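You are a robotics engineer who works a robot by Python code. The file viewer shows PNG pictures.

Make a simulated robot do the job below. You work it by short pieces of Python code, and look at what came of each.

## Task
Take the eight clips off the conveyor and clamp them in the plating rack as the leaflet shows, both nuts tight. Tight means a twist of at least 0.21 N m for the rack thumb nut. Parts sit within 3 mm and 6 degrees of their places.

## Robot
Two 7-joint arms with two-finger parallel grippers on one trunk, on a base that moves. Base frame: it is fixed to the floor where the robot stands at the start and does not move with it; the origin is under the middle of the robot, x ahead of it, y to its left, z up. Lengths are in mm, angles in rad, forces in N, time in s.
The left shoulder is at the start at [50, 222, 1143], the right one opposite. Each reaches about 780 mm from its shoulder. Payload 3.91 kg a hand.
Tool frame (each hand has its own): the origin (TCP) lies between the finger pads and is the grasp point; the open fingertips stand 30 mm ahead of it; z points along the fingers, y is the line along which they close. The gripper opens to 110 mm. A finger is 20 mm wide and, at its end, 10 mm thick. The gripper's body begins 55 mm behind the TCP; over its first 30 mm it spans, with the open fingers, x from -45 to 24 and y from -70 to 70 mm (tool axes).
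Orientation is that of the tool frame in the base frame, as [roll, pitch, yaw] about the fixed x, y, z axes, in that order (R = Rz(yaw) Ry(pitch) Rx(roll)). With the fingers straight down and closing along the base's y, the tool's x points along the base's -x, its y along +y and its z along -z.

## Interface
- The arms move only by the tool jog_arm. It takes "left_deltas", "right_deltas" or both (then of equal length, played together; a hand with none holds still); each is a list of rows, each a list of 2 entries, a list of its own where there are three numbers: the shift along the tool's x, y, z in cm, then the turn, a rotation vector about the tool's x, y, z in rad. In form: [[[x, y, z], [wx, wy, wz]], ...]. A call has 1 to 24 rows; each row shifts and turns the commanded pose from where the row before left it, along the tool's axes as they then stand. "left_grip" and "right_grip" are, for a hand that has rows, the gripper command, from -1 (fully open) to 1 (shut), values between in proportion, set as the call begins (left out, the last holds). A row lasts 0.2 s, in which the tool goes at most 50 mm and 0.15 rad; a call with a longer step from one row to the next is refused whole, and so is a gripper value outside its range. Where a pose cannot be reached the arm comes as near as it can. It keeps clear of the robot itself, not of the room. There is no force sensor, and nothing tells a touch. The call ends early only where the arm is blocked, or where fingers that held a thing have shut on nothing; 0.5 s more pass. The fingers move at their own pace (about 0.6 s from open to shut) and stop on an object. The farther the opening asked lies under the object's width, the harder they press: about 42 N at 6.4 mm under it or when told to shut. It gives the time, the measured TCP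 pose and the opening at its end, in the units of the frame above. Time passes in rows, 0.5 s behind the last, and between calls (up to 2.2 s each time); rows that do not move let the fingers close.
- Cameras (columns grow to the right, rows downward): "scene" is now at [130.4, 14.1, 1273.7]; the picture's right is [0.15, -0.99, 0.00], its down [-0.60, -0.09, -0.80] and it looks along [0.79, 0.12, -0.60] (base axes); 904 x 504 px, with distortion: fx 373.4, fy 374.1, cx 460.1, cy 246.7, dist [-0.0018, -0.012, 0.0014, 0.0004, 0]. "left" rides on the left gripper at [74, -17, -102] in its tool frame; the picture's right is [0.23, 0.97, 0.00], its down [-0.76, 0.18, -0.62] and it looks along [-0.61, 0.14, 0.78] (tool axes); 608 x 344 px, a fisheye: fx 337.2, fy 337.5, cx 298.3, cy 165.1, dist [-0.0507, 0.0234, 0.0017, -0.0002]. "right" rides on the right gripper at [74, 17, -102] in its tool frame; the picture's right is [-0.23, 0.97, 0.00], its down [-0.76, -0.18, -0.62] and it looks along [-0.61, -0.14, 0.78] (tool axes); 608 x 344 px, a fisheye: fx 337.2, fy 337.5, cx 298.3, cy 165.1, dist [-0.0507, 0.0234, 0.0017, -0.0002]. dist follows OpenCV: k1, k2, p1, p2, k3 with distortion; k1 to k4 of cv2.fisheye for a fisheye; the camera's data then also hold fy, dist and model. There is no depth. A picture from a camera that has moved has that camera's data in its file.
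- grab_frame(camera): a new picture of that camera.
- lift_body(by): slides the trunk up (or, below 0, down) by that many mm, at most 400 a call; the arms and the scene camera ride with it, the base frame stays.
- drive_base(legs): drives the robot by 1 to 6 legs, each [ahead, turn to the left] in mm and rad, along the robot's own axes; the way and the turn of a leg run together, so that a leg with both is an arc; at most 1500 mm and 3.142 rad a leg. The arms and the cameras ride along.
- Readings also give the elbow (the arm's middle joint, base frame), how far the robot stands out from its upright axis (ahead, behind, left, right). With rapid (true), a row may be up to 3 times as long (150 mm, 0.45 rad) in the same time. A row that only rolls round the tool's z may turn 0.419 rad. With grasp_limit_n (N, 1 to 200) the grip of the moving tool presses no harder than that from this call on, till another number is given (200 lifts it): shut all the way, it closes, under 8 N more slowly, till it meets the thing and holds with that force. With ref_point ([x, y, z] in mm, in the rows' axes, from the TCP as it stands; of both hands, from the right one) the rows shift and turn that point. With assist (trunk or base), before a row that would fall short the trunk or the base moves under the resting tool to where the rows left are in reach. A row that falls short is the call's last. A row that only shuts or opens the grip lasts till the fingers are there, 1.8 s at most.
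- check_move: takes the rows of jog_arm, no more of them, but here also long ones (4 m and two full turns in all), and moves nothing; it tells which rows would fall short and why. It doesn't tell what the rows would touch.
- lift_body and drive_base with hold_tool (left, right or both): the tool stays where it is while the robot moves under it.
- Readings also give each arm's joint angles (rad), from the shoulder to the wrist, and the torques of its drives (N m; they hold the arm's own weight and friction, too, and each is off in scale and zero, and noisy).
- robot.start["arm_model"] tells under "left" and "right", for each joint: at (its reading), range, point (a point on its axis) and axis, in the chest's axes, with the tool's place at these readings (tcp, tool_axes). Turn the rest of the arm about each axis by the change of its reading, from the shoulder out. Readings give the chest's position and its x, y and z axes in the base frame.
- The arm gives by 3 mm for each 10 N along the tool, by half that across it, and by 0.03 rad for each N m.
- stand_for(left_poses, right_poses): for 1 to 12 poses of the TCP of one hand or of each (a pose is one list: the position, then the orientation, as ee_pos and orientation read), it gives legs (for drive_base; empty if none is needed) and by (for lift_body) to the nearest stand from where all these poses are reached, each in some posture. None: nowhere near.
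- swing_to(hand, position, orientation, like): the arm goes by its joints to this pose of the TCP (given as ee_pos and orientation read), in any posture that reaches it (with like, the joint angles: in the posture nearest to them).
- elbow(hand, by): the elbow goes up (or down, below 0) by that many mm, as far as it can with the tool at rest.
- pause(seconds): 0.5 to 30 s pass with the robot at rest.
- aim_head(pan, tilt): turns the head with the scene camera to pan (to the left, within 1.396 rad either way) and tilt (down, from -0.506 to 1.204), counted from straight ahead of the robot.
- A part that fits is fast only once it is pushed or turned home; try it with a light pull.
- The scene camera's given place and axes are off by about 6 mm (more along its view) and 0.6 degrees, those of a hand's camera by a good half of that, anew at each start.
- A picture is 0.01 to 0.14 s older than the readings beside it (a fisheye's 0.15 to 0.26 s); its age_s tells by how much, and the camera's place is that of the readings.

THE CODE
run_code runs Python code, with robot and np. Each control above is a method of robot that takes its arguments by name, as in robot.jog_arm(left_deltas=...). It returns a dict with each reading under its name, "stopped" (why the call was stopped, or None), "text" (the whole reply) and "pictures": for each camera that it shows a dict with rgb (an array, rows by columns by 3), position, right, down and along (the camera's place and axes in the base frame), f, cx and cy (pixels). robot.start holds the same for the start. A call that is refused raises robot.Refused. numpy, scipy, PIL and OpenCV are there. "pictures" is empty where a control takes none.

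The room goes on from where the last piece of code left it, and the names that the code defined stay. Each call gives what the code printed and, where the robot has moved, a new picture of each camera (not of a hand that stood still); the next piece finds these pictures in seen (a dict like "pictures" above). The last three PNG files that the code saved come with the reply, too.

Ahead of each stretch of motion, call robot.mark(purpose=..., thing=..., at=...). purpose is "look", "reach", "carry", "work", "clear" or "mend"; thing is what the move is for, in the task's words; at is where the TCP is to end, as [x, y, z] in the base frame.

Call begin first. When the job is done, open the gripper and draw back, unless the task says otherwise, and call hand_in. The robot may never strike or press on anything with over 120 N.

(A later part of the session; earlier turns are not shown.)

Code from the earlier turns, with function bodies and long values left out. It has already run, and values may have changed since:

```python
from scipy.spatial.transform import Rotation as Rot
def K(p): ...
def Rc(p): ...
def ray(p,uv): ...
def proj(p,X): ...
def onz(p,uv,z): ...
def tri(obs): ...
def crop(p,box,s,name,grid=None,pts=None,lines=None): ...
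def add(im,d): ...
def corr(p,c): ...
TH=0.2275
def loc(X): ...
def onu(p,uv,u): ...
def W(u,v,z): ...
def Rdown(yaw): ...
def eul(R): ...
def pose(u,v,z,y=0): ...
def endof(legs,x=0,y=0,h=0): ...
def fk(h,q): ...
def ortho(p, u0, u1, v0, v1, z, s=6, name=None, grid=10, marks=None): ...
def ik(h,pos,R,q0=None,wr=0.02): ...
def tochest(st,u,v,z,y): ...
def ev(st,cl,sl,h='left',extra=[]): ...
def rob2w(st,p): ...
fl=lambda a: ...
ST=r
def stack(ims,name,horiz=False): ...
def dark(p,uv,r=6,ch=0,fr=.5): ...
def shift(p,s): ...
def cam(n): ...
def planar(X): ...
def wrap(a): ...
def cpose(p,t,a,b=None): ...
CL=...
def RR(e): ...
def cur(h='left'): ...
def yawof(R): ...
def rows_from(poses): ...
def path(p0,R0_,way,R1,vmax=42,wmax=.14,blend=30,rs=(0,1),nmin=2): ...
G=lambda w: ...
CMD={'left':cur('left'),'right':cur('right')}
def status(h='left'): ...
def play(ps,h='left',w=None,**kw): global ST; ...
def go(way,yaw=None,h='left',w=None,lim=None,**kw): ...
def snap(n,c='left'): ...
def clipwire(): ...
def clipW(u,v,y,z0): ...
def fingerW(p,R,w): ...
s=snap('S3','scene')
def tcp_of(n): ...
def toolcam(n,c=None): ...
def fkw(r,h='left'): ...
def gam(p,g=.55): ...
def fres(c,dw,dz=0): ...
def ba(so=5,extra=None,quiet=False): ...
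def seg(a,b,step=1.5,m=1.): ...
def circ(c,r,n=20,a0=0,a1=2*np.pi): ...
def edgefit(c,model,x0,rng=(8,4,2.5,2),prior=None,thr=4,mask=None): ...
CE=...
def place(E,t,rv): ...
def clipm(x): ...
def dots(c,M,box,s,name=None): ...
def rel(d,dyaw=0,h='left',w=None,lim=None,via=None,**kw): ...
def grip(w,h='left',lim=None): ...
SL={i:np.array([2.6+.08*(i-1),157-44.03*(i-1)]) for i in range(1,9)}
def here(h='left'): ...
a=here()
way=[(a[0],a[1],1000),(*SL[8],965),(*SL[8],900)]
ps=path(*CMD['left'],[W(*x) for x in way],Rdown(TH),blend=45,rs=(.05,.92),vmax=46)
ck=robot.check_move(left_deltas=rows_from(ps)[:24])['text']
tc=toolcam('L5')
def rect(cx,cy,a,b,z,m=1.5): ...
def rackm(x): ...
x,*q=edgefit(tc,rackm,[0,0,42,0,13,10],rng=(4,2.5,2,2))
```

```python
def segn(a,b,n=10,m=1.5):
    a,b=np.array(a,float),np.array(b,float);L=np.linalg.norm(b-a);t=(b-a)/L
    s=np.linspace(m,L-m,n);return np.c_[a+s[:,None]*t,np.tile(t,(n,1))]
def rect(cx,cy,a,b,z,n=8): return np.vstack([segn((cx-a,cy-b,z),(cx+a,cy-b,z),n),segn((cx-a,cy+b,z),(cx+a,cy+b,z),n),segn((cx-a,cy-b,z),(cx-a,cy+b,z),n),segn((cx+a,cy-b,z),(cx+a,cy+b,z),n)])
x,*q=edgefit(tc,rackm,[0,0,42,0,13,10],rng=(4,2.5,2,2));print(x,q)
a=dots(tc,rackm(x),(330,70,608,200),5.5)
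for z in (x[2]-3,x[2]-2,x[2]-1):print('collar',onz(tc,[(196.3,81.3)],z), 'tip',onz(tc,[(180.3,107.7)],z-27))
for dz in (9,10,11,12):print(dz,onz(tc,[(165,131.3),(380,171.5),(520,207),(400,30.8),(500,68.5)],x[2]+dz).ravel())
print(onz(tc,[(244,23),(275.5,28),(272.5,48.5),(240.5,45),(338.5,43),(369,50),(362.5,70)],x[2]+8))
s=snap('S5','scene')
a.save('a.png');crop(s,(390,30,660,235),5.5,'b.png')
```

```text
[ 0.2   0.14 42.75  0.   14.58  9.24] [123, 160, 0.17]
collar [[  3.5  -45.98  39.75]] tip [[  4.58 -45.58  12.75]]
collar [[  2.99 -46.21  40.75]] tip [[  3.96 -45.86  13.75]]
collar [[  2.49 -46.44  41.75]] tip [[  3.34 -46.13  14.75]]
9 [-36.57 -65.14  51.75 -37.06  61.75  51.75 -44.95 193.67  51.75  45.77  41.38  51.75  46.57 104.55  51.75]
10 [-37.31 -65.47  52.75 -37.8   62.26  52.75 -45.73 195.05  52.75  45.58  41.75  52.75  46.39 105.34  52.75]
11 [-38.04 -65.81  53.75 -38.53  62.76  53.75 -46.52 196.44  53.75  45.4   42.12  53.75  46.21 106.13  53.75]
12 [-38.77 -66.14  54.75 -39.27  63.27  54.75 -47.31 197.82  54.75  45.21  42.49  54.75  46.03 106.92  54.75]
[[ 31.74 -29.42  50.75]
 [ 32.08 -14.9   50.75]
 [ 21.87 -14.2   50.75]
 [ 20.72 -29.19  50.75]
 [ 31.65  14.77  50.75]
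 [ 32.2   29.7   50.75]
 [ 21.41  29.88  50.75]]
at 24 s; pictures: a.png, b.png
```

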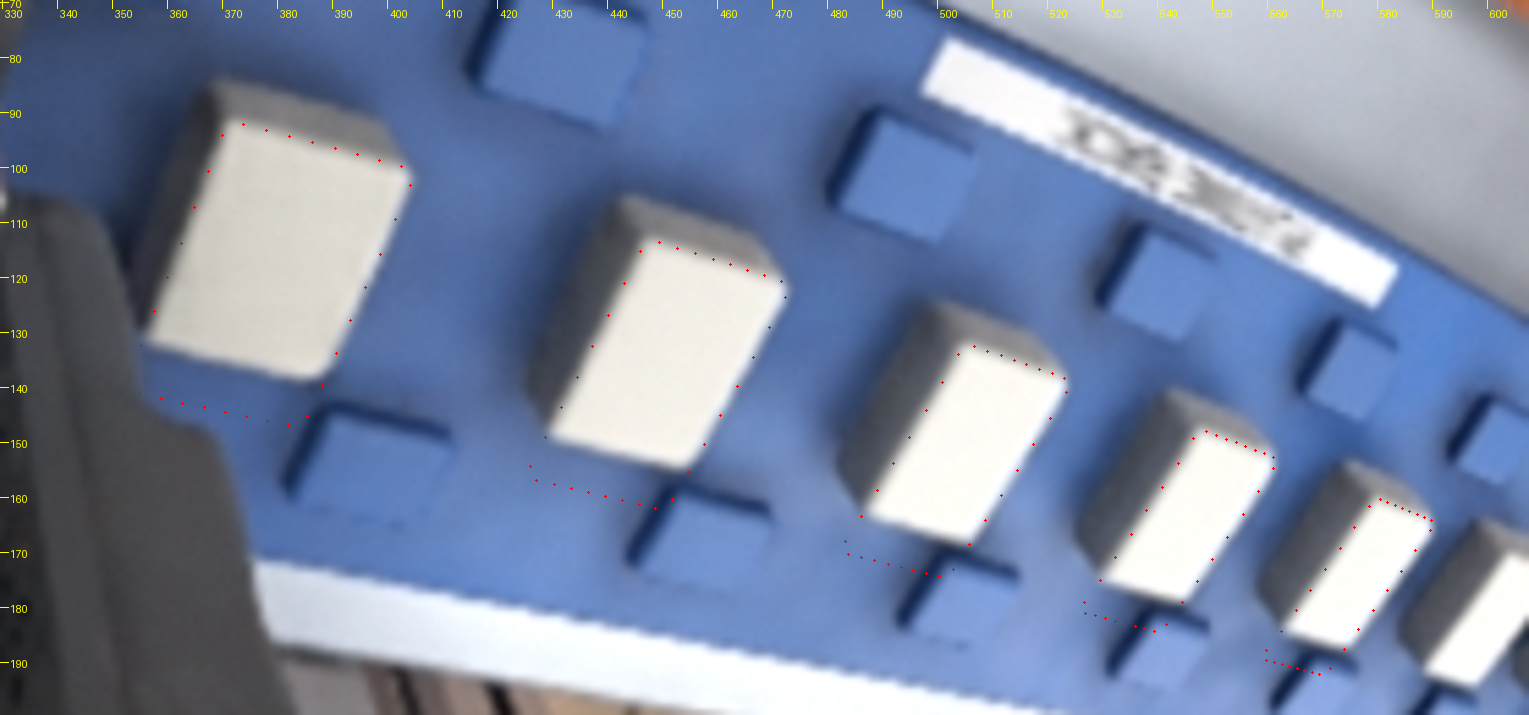

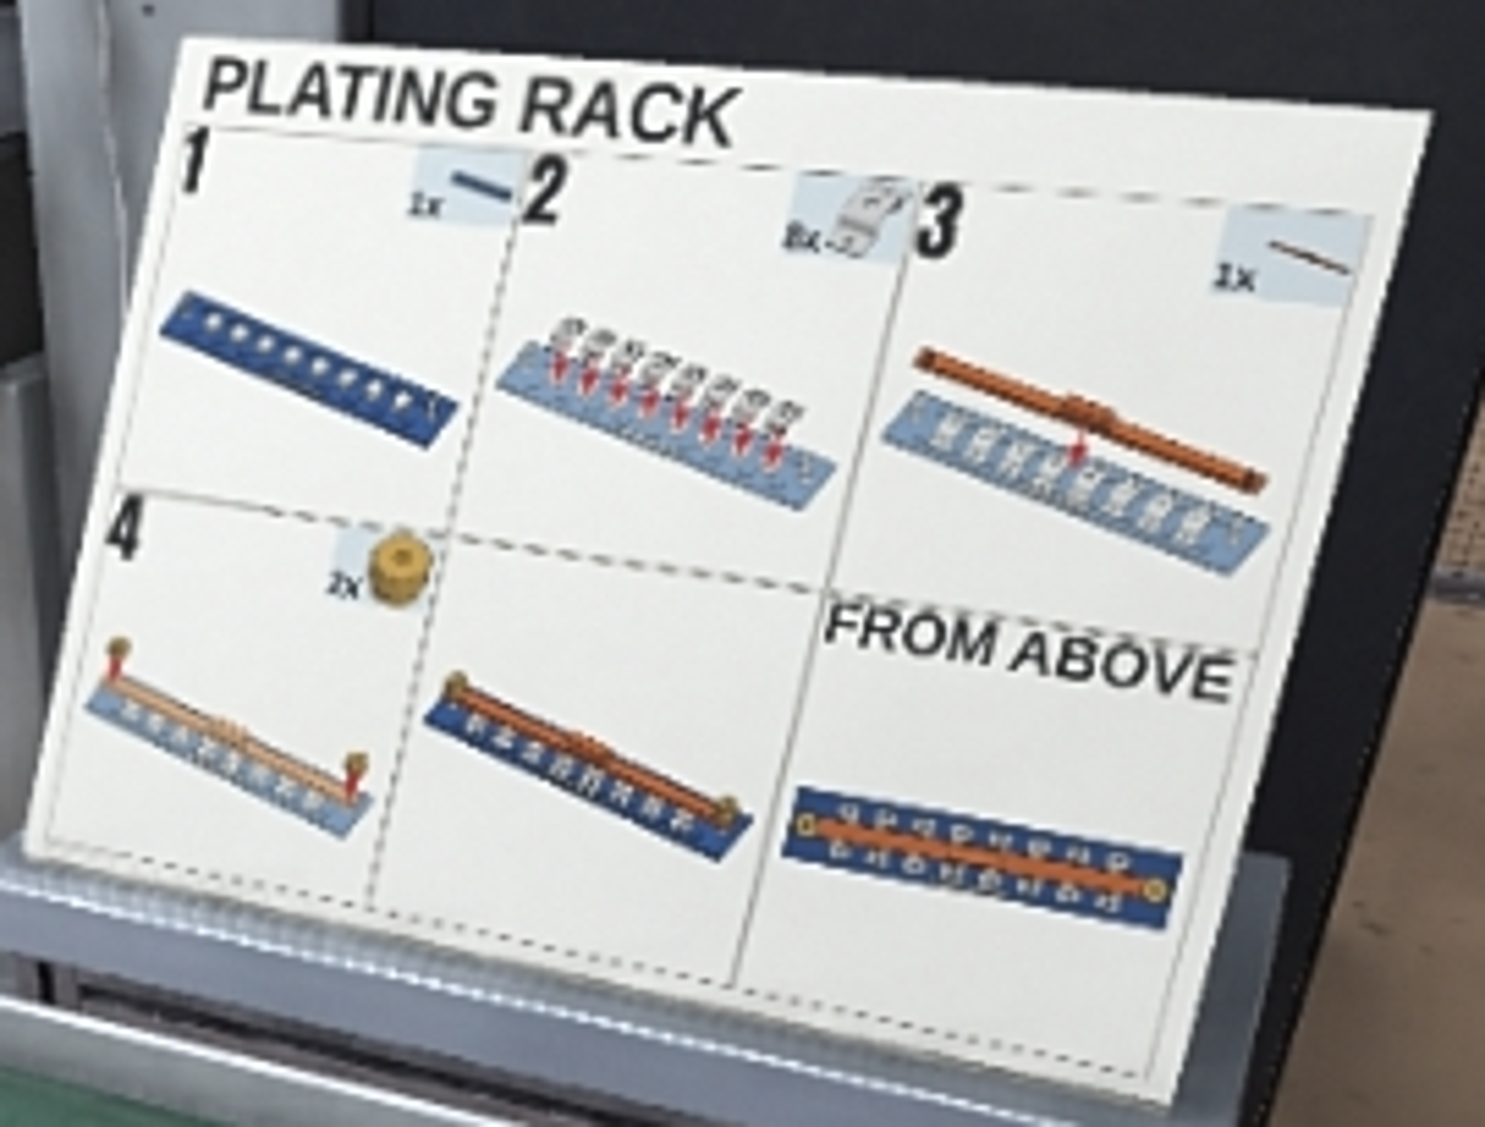

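```python
x,*q=edgefit(tc,rackm,[3,0,42.5,0,12,9],rng=(4,2.5,2,2));print(x,q)
a=dots(tc,rackm(x),(330,70,608,200),5.5)
# base edges of the saddles (near side and -y side) give their height
def basem(h): return place(np.vstack([np.vstack([segn((x[4],44*k-9,h[0]),(x[4],44*k+9,h[0])),segn((-11,44*k-x[5],h[0]),(11,44*k-x[5],h[0]))]) for k in(1,2,3,4,5)]),x[:3],[0,0,x[3]/57.296])
print(edgefit(tc,basem,[10],rng=(2,2)))
d={f's{8-k}':proj(tc,place(np.array([[0,44*k,0,1,0,0.]]),x[:3],[0,0,x[3]/57.296])[:,:3])[0] for k in(1,2,3,4,5)};d['tR']=(180.3,107.7);add('L5',d)
print(loc(onz(cam('L5'),list(d.values())[:5],858)))
s=cam('S5')
def sadW(x,ks): return np.vstack([place(rect(0,0,11.8,9,0),W(SL[k][0]+x[0],SL[k][1]+x[1],858),[0,0,TH]) for k in ks])
b=dots(s,sadW([0,0],range(1,9)),(90,250,330,390),6)
stack([a,b],'a.png')
```

```text
[ 3.08  0.03 42.59  0.05 11.9   9.24] [160, 160, 0.13]
(array([9.75]), 89, 100, 0.2)
[[  -0.14 -106.32  858.  ]
 [  -0.07  -62.4   858.  ]
 [   0.    -18.41  858.  ]
 [   0.07   25.65  858.  ]
 [   0.15   69.78  858.  ]]
at 24 s; pictures: a.png
```

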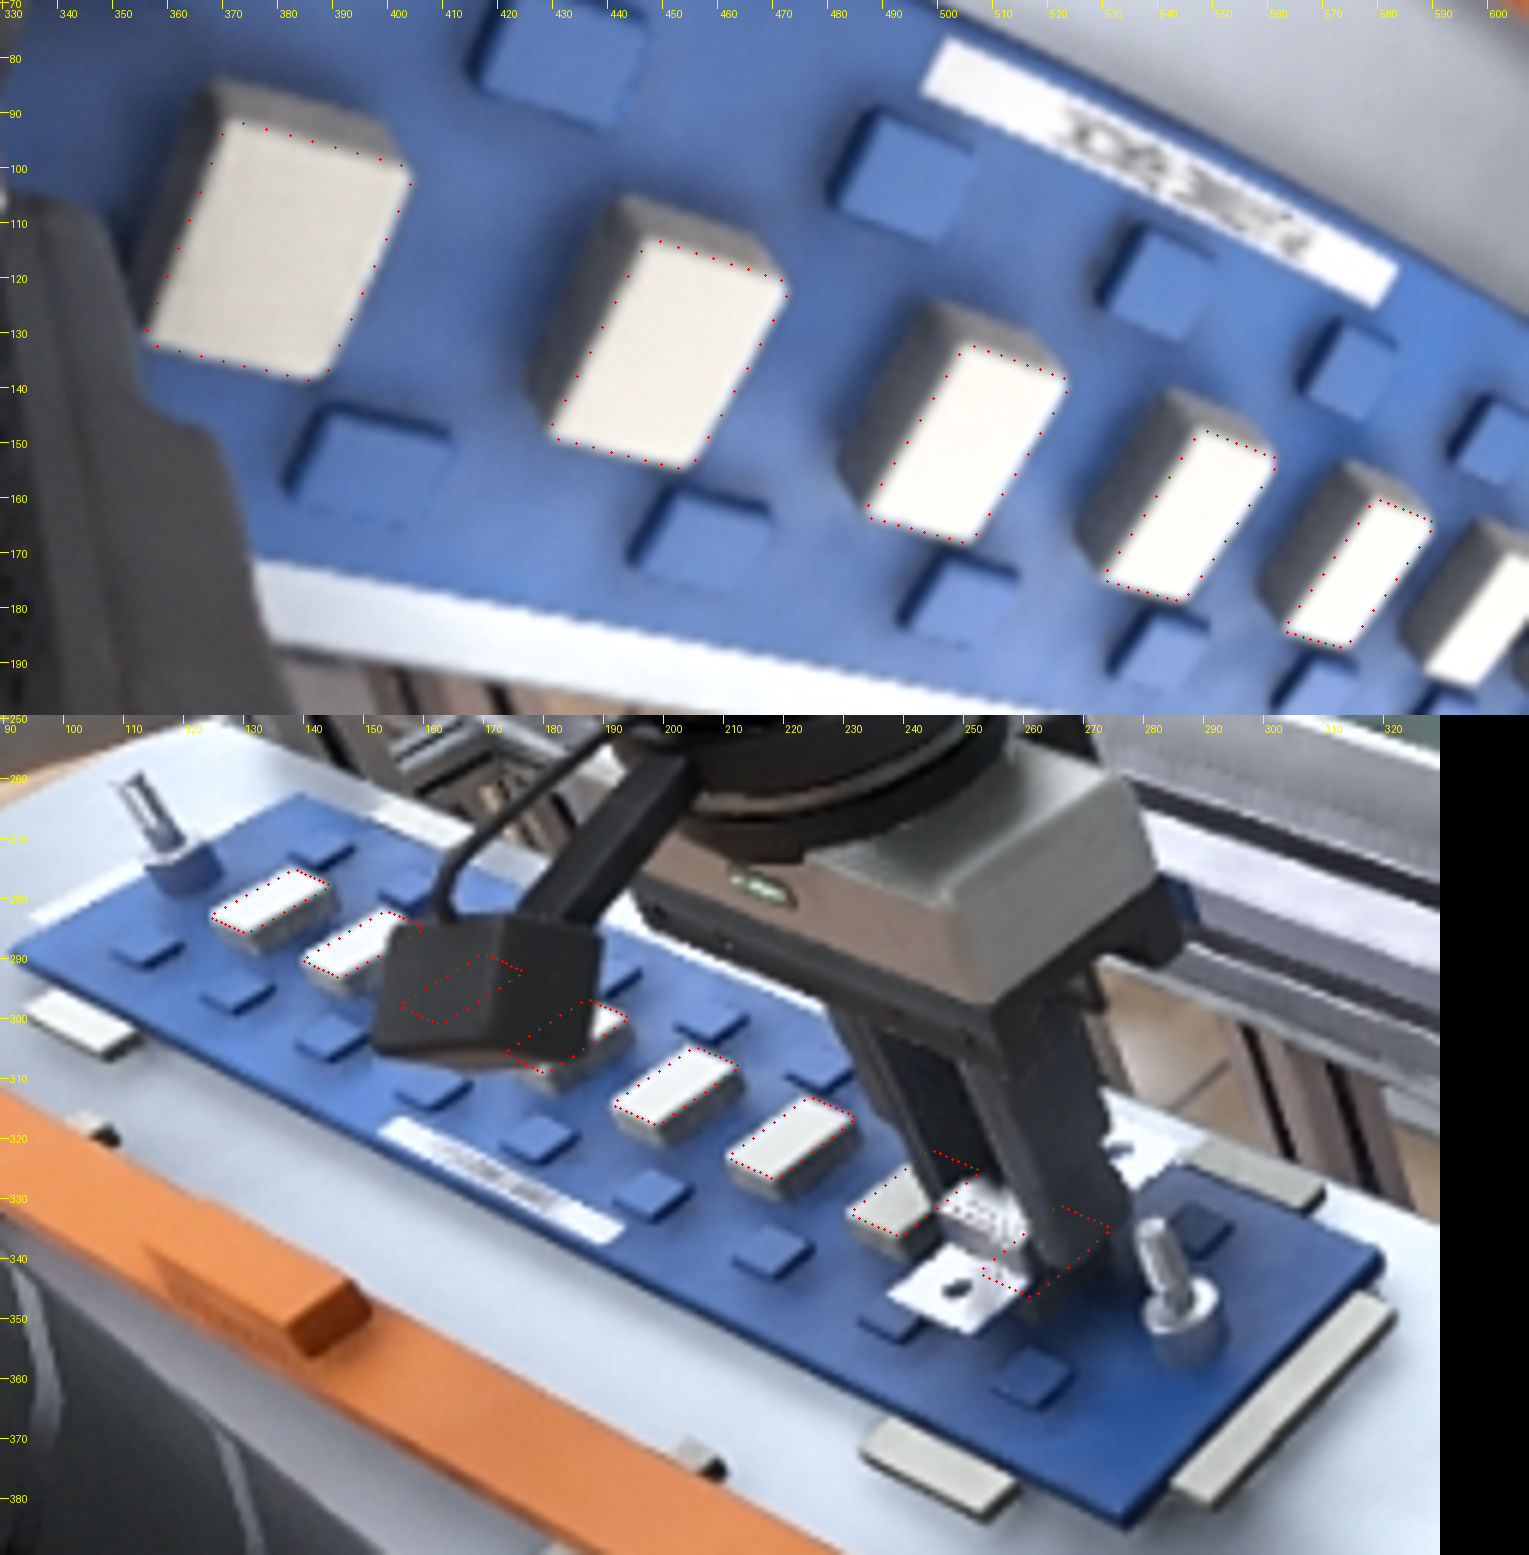

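```python
rel((3.5,0.1,19.6),0,via=(3.5,0.1,6),vmax=8,blend=3)
snap('L6');tc=toolcam('L6');xc,*q=edgefit(tc,clipm,[0,0,20,0]);print(xc,q,loc(tcp_of('L6')[0]),here())
x,*q=edgefit(tc,rackm,[-.4,0,23,0,12,9],rng=(6,2.5,2,2));print(x,q)
dots(tc,np.vstack([clipm(xc),rackm(x)]),(130,20,530,230),4,'a.png')
```

```text
left t 25.0 loc [   0.57 -150.86  882.7 ] yaw 0.06 tilt [0.06 0.03] w 25.2 err [0.91 0.25 2.3 ] stopped None
   q [1.712, 2.091, -1.899, 2.053, 1.41, -1.421, 0.267] tq [-1.94, -2.29, 2.56, 1.07, 0.13, 0.21, -0.09] chest [372.3, -525.9, 1141.9]
[ 0.09 -0.   19.16 -0.01] [106, 158, 0.37] [   1.19 -150.83  881.42] [  -0.34 -151.11  880.4 ]
[-0.59 -0.48 23.49  0.16 11.87  9.28] [152, 160, 0.13]
at 25 s; pictures: scene, left, a.png
```

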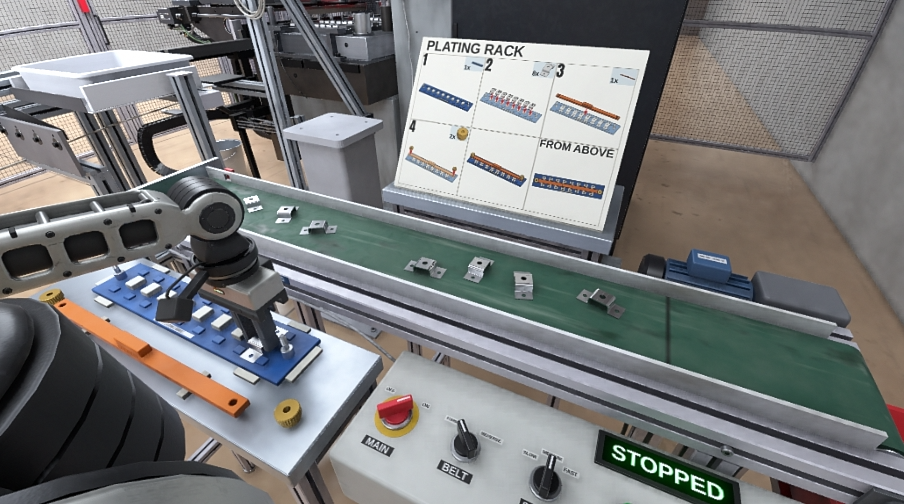

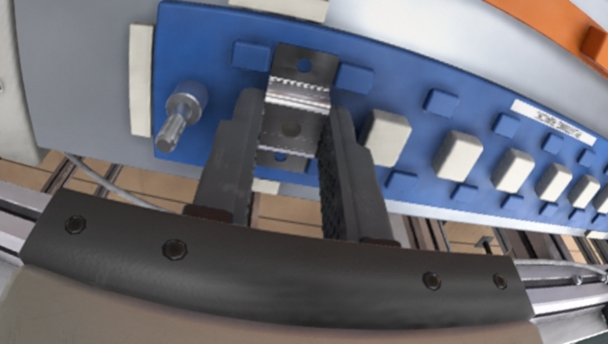

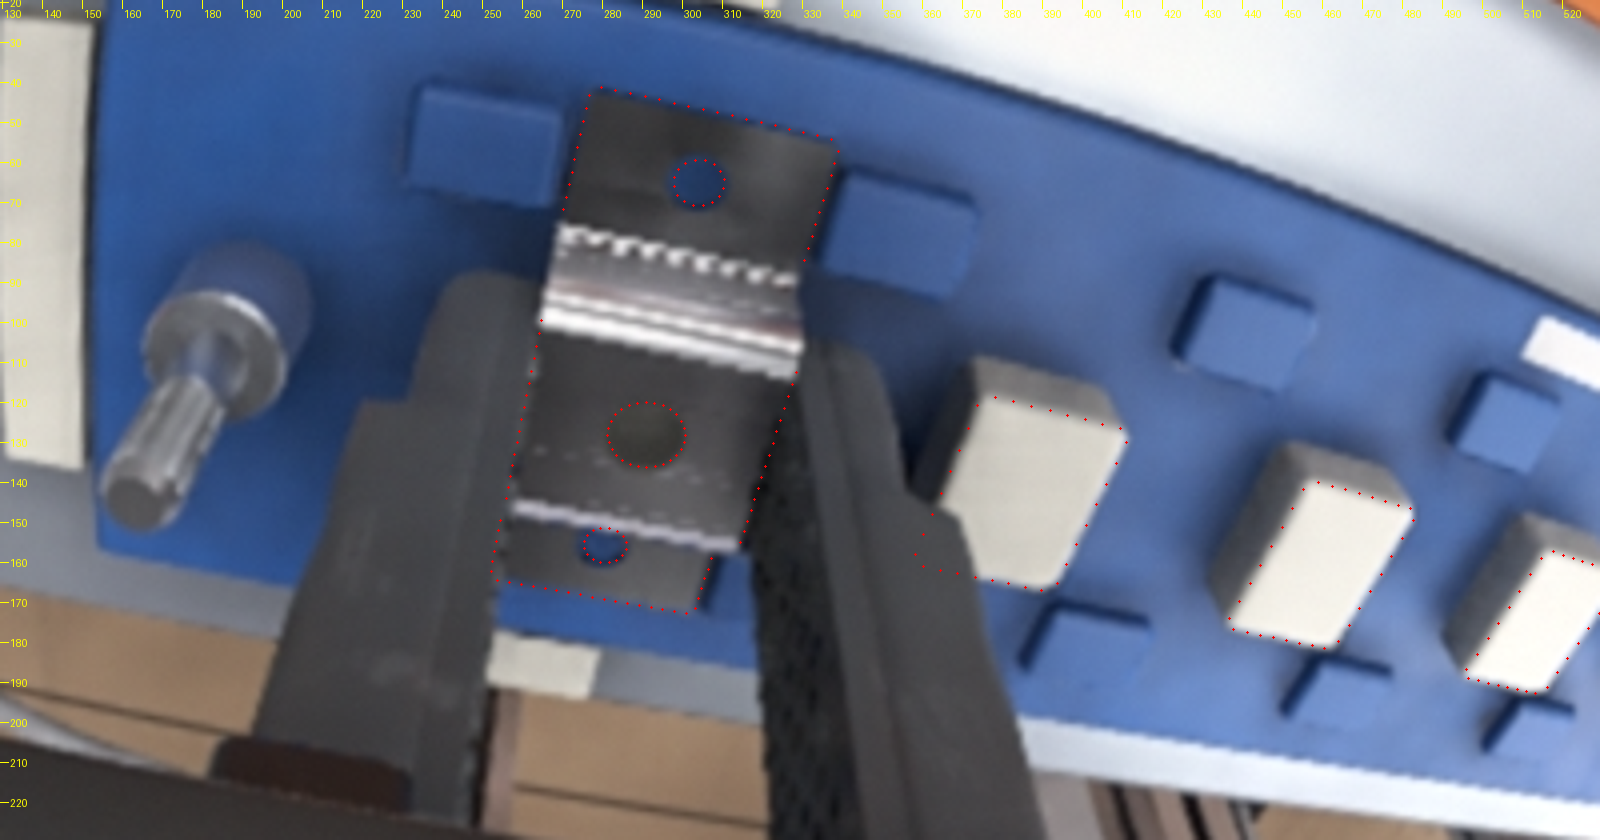

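```python
N=[10]
def look(h='left'):
    N[0]+=1;n=f'{h[0].upper()}{N[0]}';snap(n,h);return n,toolcam(n)
def safe(ps,h='left',**kw):
    rows=rows_from(ps if len(ps)<=25 else ps[::2]+[ps[-1]])
    ck=robot.check_move(**{h+'_deltas':rows})['text']
    if 'every row' not in ck: raise RuntimeError(ck)
    play(ps,h,**kw)
COFF=np.array([2.3,-.6,0])
def release_and_hover(i):
    a=here();robot.mark(purpose='clear',thing='clip',at=fl(W(a[0],a[1],920)))
    grip(34)
    hover_clip(i)
def hover_clip(i):
    global XH
    a=here();c=np.array(CL[i])+COFF
    robot.mark(purpose='reach',thing='clip',at=fl(W(c[0],c[1],936)))
    safe(path(*CMD['left'],[W(a[0],a[1],985),W(c[0],c[1],990),W(c[0],c[1],966)],Rdown(TH+c[2]),blend=50,rs=(.1,.97),vmax=46))
    n,tc=look();g=onz(tc,[dark(tc,proj(tc,[0,0,50])[0],16)],50)[0]
    XH,*q=edgefit(tc,clipm,[*g,0],rng=(6,3,2,2),prior=lambda x:[(x[2]-49.8)*20]);print('clip',XH,q)
    dots(tc,clipm(XH),(200,5,400,155),4,'a.png')
release_and_hover(7)
```

```text
left t 25.7 loc [   0.81 -149.38  879.6 ] yaw 0.06 tilt [0.06 0.03] w 34.4 err [ 1.15  1.73 -0.8 ] stopped None
   q [1.71, 2.089, -1.906, 2.051, 1.408, -1.412, 0.267] tq [-0.17, -1.32, 4.32, 1.73, 0.09, 0.02, -0.16] chest [372.1, -527.0, 1142.4]
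left t 29.7 loc [ 234.69 -581.87  965.7 ] yaw 73.46 tilt [0.02 0.17] w 34.4 err [ 1.43  0.04 -0.3 ] stopped None
   q [1.662, 0.48, -1.684, 1.223, 1.669, -1.534, 2.299] tq [22.4, 0.76, 4.52, 0.02, 0.1, 0.04, -0.12] chest [372.3, -527.0, 1142.2]
clip [-0.01  1.1  49.8   0.41] [151, 158, 0.26]
at 30 s; pictures: scene, left, a.png
```

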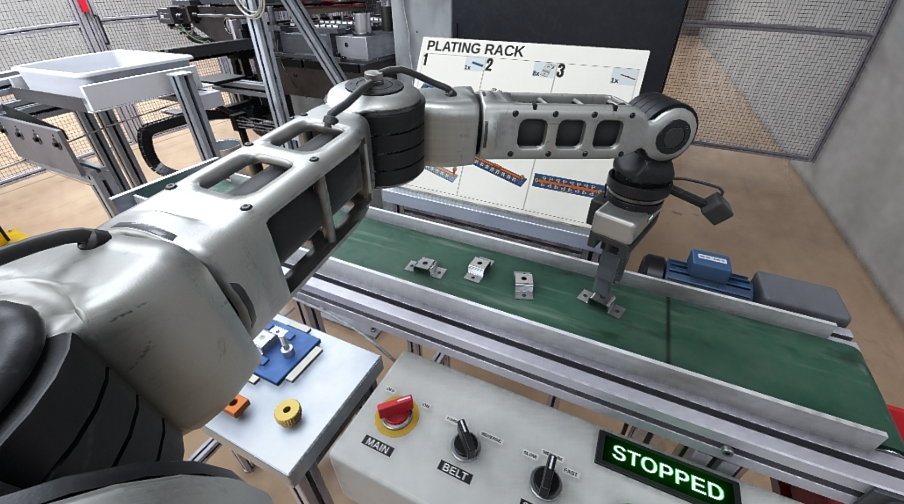

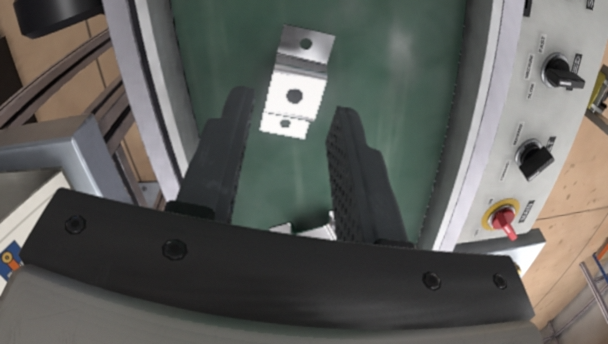

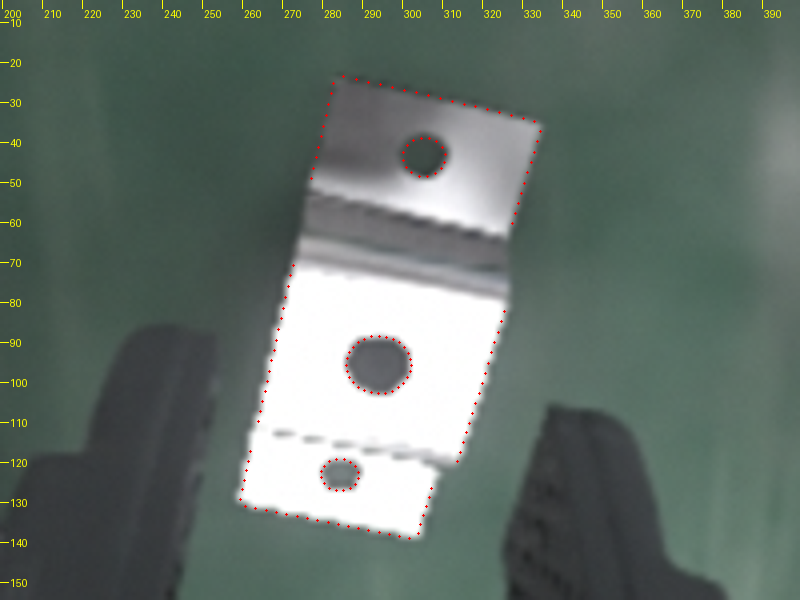

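```python
SL={i:np.array([0.2,-151.4+44*(8-i)]) for i in range(1,9)}
def pick():
    global XC
    rel((XH[0],XH[1],30),XH[3],vmax=14)
    grip(0,lim=25)
    n,tc=look();XC,*q=edgefit(tc,clipm,[0,0,19.8,0],rng=(5,3,2,2),prior=lambda x:[(x[2]-19.8)*20]);print('held',XC,q)
    assert 23.5<ST['left_width']<26.8
def rackfit(tc,i,free,g):
    E=np.vstack([rect(0,44*(i-k),11.88,9.25,0) for k in free if abs(i-k)<=5])
    m=lambda x:place(E,x[:3],[0,0,x[3]/57.296])
    x,*q=edgefit(tc,m,g,rng=(5,2.5,2,2),prior=lambda x:[(x[2]-g[2])*1.,x[3]*3]);return x,q,m(x)
def carry(i,free):
    a=here();robot.mark(purpose='carry',thing='clip',at=fl(W(*SL[i],880.5)))
    t=SL[i]+[XC[0],0]
    safe(path(*CMD['left'],[W(a[0],a[1],995),W(*t,975),W(*t,898)],Rdown(TH),blend=50,rs=(.05,.94),vmax=46))
    see_slot(i,free)
def see_slot(i,free):
    global XR,XC2
    n,tc=look();XC2,*q=edgefit(tc,clipm,XC,rng=(3,2,2),prior=lambda x:[(x[2]-19.8)*20]);print('held',XC2,q)
    XR,q,M=rackfit(tc,i,free,[XC[0],0,40.6,0]);print('slot',XR,q)
    dots(tc,np.vstack([clipm(XC2),M]),(100,10,500,210),3.5,'a.png')
pick();carry(7,range(1,7))
```

```text
left t 30.6 loc [ 233.78 -580.02  935.  ] yaw 73.46 tilt [0.02 0.17] w 34.4 err [ 1.58  1.57 -1.  ] stopped None
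   q [1.607, 0.482, -1.693, 1.225, 1.635, -1.485, 2.3] tq [21.5, -0.31, 4.15, -0.21, -0.01, 0.18, -0.1] chest [372.1, -527.0, 1142.4]
left t 31.4 loc [ 233.66 -580.1   935.  ] yaw 73.46 tilt [0.02 0.17] w 25.0 err [ 1.46  1.49 -1.  ] stopped None
   q [1.607, 0.482, -1.693, 1.227, 1.635, -1.485, 2.3] tq [21.79, -0.48, 4.25, -0.03, 0.0, 0.11, -0.08] chest [372.1, -527.0, 1142.4]
held [ 1.18 -0.24 19.8  -0.86] [119, 158, 0.37]
left t 35.6 loc [   3.72 -106.22  896.7 ] yaw 0.29 tilt [-0.29  0.2 ] w 25.0 err [ 2.33  1.18 -1.3 ] stopped None
   q [1.737, 2.11, -1.845, 1.922, 1.442, -1.482, 0.112] tq [-0.91, -3.26, 4.4, 1.08, 0.03, 0.13, -0.07] chest [371.7, -525.5, 1144.8]
held [ 1.04 -0.29 19.81 -0.87] [107, 158, 0.44]
slot [-0.11 -0.1  40.68  0.14] [162, 160, 0.13]
at 36 s; pictures: scene, left, a.png
```

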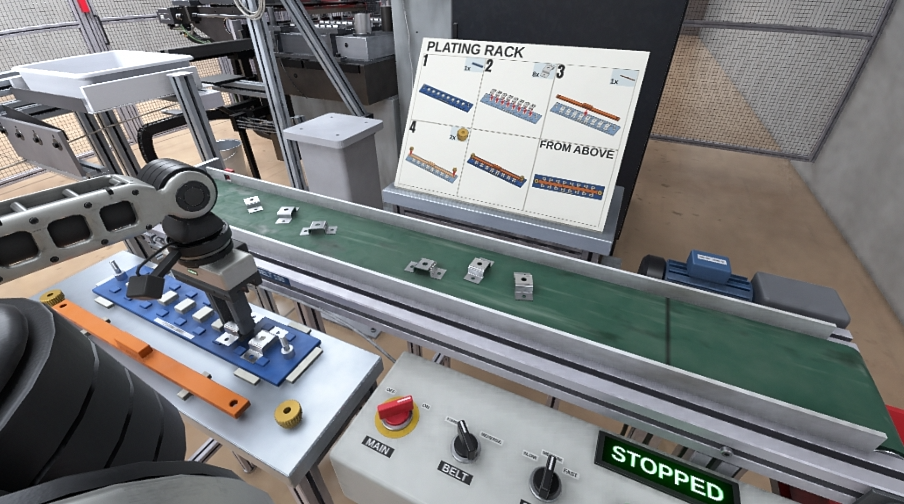

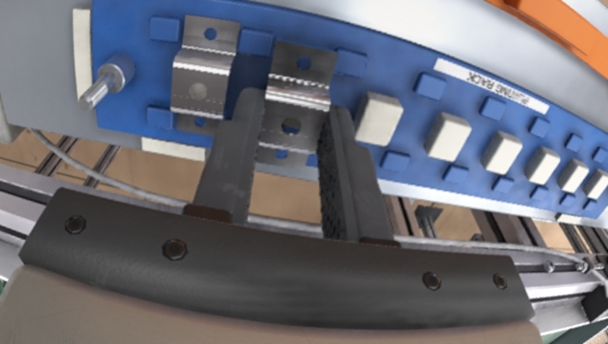

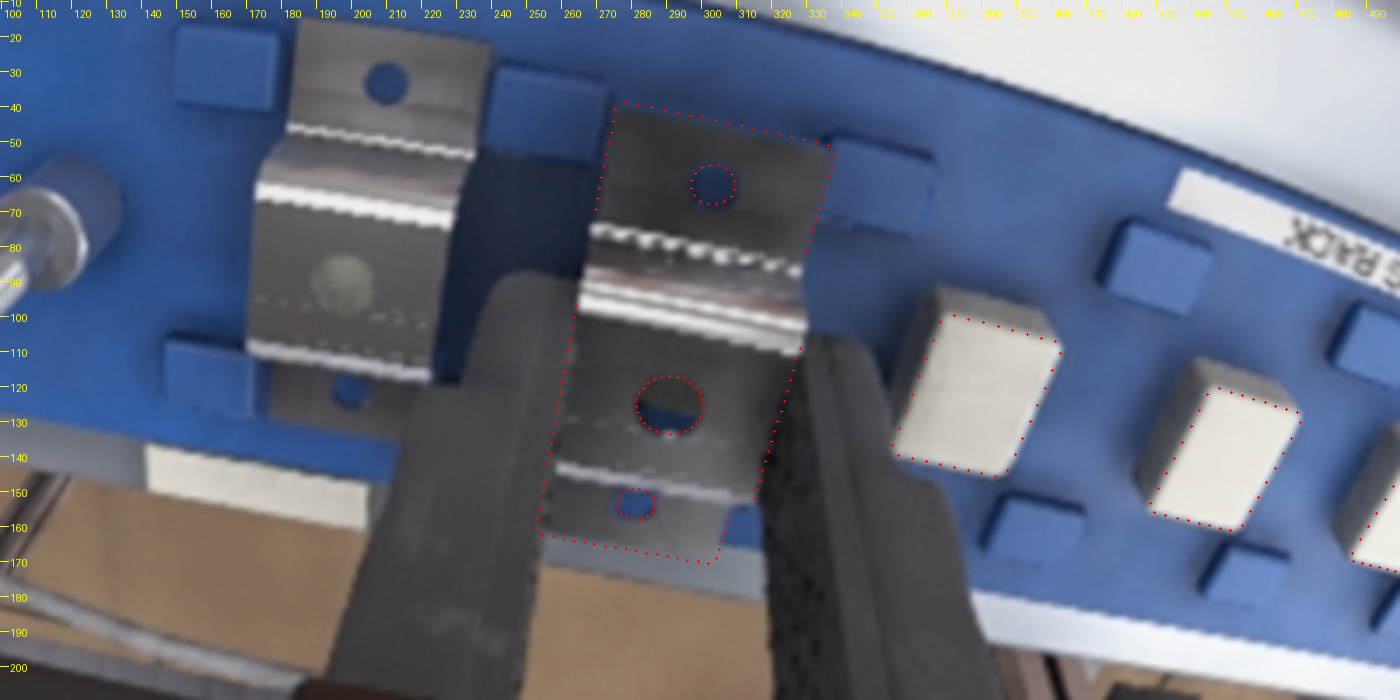

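```python
def lower(i,free):
    d=XR-XC2
    rel((d[0],d[1],XR[2]-23.2),d[3],via=(d[0],d[1],6),vmax=9,blend=3)
    n,tc=look();xc,*q=edgefit(tc,clipm,XC2,rng=(3,2,2),prior=lambda x:[(x[2]-19.8)*3]);print('held',xc,q)
    xr,q2,M=rackfit(tc,i,free,[xc[0],0,23.4,0]);print('slot',xr,q2)
    dots(tc,np.vstack([clipm(xc),M]),(100,10,500,210),3.5,'b.png')
    e=xr-xc;print('diff',e)
    return abs(e[0])<1.6 and abs(e[1])<1.3 and xr[2]<24.3 and abs(xc[2]-19.8)<1.2
if lower(7,range(1,7)): release_and_hover(6)
```

```text
left t 36.4 loc [   2.55 -107.7   882.9 ] yaw -0.8 tilt [0.   0.09] w 25.0 err [ 0.02 -0.49  2.38] stopped None
   q [1.742, 2.103, -1.89, 1.908, 1.431, -1.438, 0.093] tq [-0.68, -3.49, 3.0, 2.07, 0.14, 0.97, -0.16] chest [371.4, -526.1, 1142.9]
held [ 1.05 -0.09 19.83 -0.64] [113, 158, 0.24]
slot [ 0.99 -0.36 24.59 -0.51] [155, 160, 0.12]
diff [-0.06 -0.27  4.75  0.13]
at 36 s; pictures: scene, left, b.png
```

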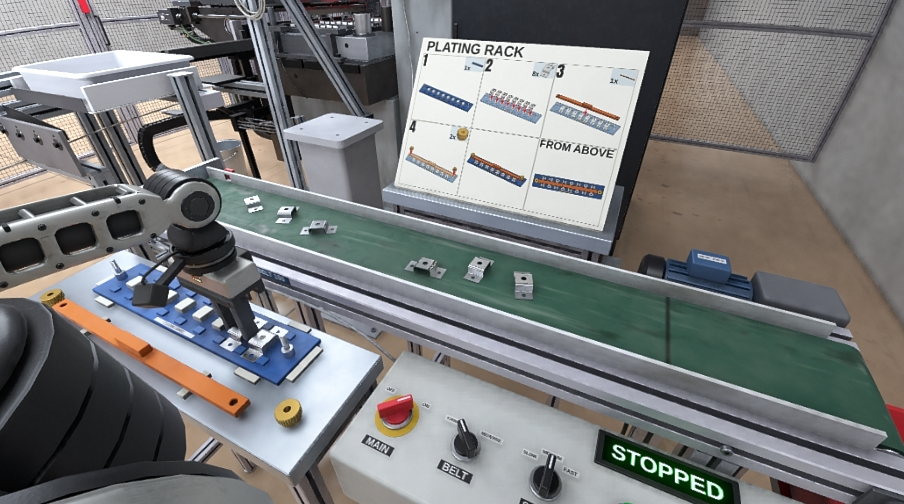

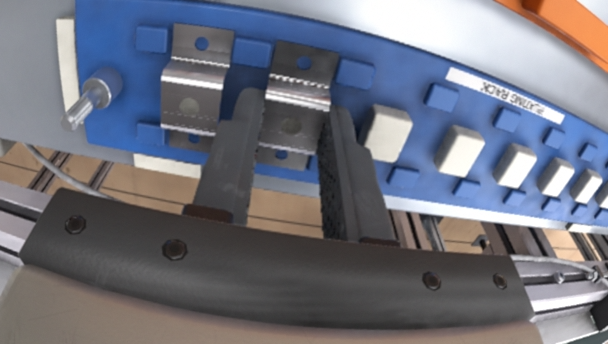

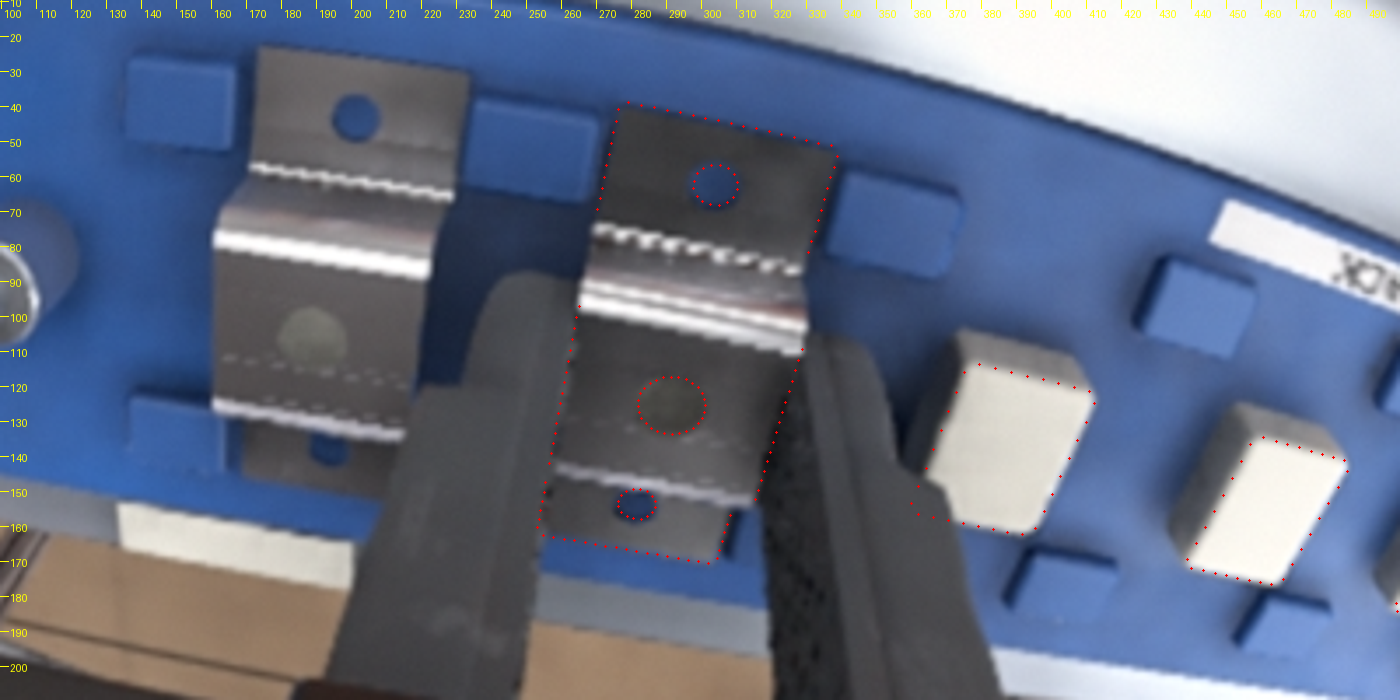

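```python
n=f'L{N[0]}';tc=toolcam(n)
def clipm6(x): return place(CE,x[:3],np.array([x[4],x[5],x[3]])/57.296)
print(edgefit(tc,clipm,[1,-44,21,0],rng=(4,2,2)))
print(edgefit(tc,clipm,[1,0,20,0],rng=(3,2,2)))
print(edgefit(tc,clipm6,[1,-44,21,0,0,0],rng=(4,2,2)))
print(edgefit(tc,clipm6,[1,0,20,0,0,0],rng=(3,2,2)))
print(loc(tcp_of(n)[0]),here())
crop(gam(tc,.7),(220,25,390,190),7,'a.png')
```

```text
(array([  0.68, -43.99,  20.75,  -0.4 ]), 124, 158, 0.24)
(array([ 1.01, -0.07, 19.9 , -0.53]), 112, 158, 0.25)
(array([  0.68, -43.89,  20.49,  -0.25,   0.34,   0.52]), 125, 158, 0.19)
(array([ 1.06, -0.12, 19.7 , -0.61, -0.18,  0.27]), 109, 158, 0.22)
[   2.21 -104.97  884.23] [   2.54 -107.21  880.52]
at 36 s; pictures: a.png
```

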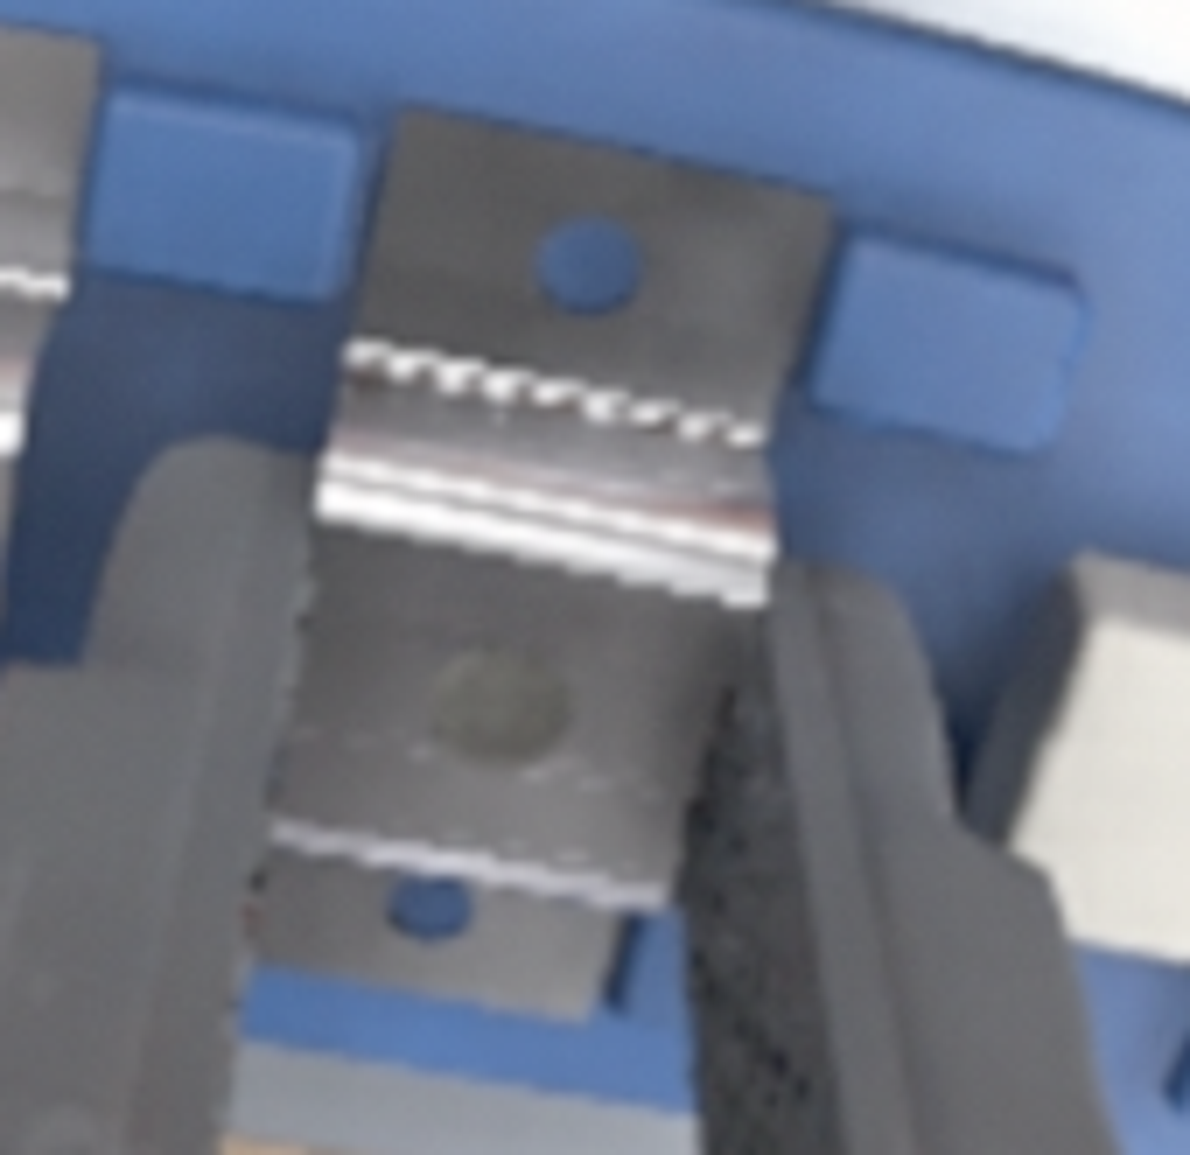

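```python
def lower(i,free):
    d=XR-XC2
    rel((d[0],d[1],XR[2]-23.9),d[3],via=(d[0],d[1],6),vmax=9,blend=3)
    n,tc=look();xc,*q=edgefit(tc,clipm,XC2,rng=(3,2,2),prior=lambda x:[(x[2]-19.8)*3]);print('held',xc,q)
    xr,q2,M=rackfit(tc,i,free,[xc[0],0,24,0]);print('slot',xr,q2)
    dots(tc,np.vstack([clipm(xc),M]),(100,10,500,210),3,'b.png')
    e=xr-xc;print('diff',e)
    return abs(e[0])<1.6 and abs(e[1])<1.3 and xr[2]<25 and abs(xc[2]-19.8)<1.2
release_and_hover(6)
```

```text
left t 37.1 loc [   3.11 -106.19  880.3 ] yaw -0.8 tilt [0.   0.09] w 33.8 err [ 0.57  1.02 -0.22] stopped None
   q [1.74, 2.1, -1.901, 1.904, 1.428, -1.429, 0.094] tq [0.43, -2.06, 4.59, 1.72, -0.02, 0.1, -0.13] chest [372.3, -525.8, 1142.9]
left t 40.7 loc [ 224.99 -467.23  964.5 ] yaw 19.49 tilt [ 0.14 -0.05] w 33.8 err [ 0.3   1.04 -1.5 ] stopped None
   q [1.658, 0.827, -1.663, 1.473, 1.632, -1.546, 1.26] tq [18.81, -0.16, 4.62, 0.19, -0.02, 0.22, -0.07] chest [372.4, -525.6, 1142.6]
clip [ 1.07  1.34 49.8  -0.17] [139, 158, 0.24]
at 41 s; pictures: scene, left, a.png
```

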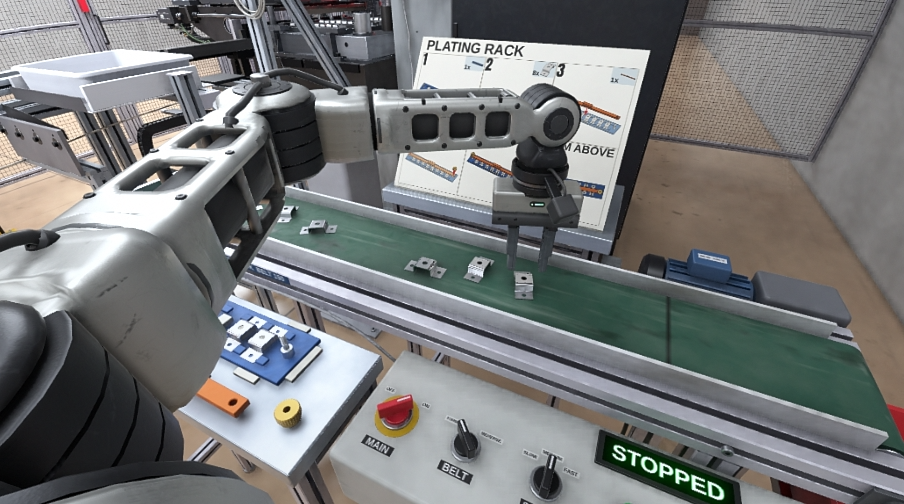

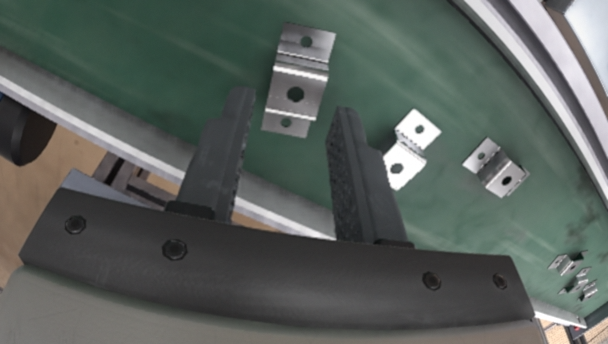

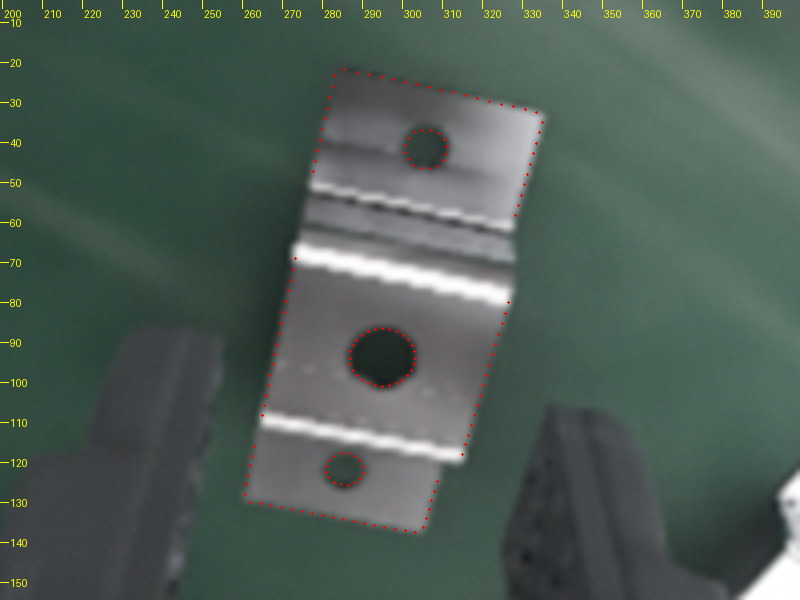

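```python
SL={i:np.array([0.9,-151.4+44*(8-i)]) for i in range(1,9)}
COFF=np.array([1.,0.2,0])
def cycle(i,free):
    pick();carry(i,free)
    d=XR-XC2
    assert abs(d[0])<5 and abs(d[1])<5 and abs(d[3])<2.5 and abs(XR[2]-40.6)<2.5, d
    return lower(i,free)
if cycle(6,range(1,6)): release_and_hover(5)
```

```text
left t 41.8 loc [ 223.92 -465.24  935.4 ] yaw 19.49 tilt [ 0.14 -0.05] w 33.8 err [ 0.68  2.12 -0.6 ] stopped None
   q [1.6, 0.834, -1.674, 1.478, 1.599, -1.489, 1.26] tq [18.49, 0.14, 4.57, 0.61, 0.04, 0.14, -0.09] chest [372.4, -525.6, 1142.6]
left t 42.4 loc [ 223.89 -465.34  935.3 ] yaw 19.49 tilt [ 0.14 -0.05] w 25.2 err [ 0.65  2.03 -0.7 ] stopped None
   q [1.6, 0.834, -1.674, 1.478, 1.597, -1.489, 1.26] tq [18.77, -0.39, 4.66, 0.16, 0.01, 0.12, -0.09] chest [372.4, -525.6, 1142.6]
held [ 0.95 -0.01 19.79  0.47] [110, 158, 0.4]
left t 46.3 loc [  2.15 -63.78 898.5 ] yaw 0.35 tilt [0.17 0.15] w 24.9 err [ 0.3  -0.38  0.5 ] stopped None
   q [1.754, 2.112, -1.829, 1.77, 1.457, -1.489, -0.042] tq [-1.01, -3.49, 4.48, 0.97, 0.05, 0.15, -0.09] chest [372.4, -525.7, 1142.9]
held [ 0.54 -0.04 19.8   0.19] [123, 158, 0.36]
slot [ 0.53  0.55 38.52  0.23] [160, 160, 0.14]
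left t 47.1 loc [  1.11 -62.92 882.1 ] yaw 0.23 tilt [0.17 0.09] w 24.9 err [-0.75 -0.11 -1.28] stopped None
   q [1.749, 2.105, -1.878, 1.758, 1.452, -1.435, -0.044] tq [-1.67, -2.33, 3.92, 1.65, -0.04, 0.18, -0.03] chest [372.3, -525.8, 1142.9]
held [ 1.08 -0.02 19.37  0.31] [117, 158, 0.32]
slot [ 0.49 -0.29 24.15  0.24] [154, 160, 0.13]
diff [-0.59 -0.28  4.78 -0.06]
left t 47.7 loc [  1.23 -61.1  880.9 ] yaw 0.23 tilt [0.29 0.09] w 34.1 err [-0.64  1.71 -2.48] stopped None
   q [1.749, 2.107, -1.881, 1.759, 1.45, -1.431, -0.044] tq [-0.67, -3.49, 4.82, 0.82, 0.03, 0.0, -0.09] chest [372.4, -525.6, 1142.8]
left t 51.2 loc [ 231.6  -391.68  964.9 ] yaw -2.23 tilt [0.07 0.26] w 34.1 err [ 0.23  0.43 -1.1 ] stopped None
   q [1.663, 0.991, -1.667, 1.473, 1.621, -1.56, 0.719] tq [16.81, -0.16, 4.84, 0.35, -0.05, 0.18, -0.03] chest [372.4, -525.6, 1142.8]
clip [-0.34 -0.04 49.8   0.45] [142, 158, 0.28]
at 51 s; pictures: scene, left, b.png, a.png
```

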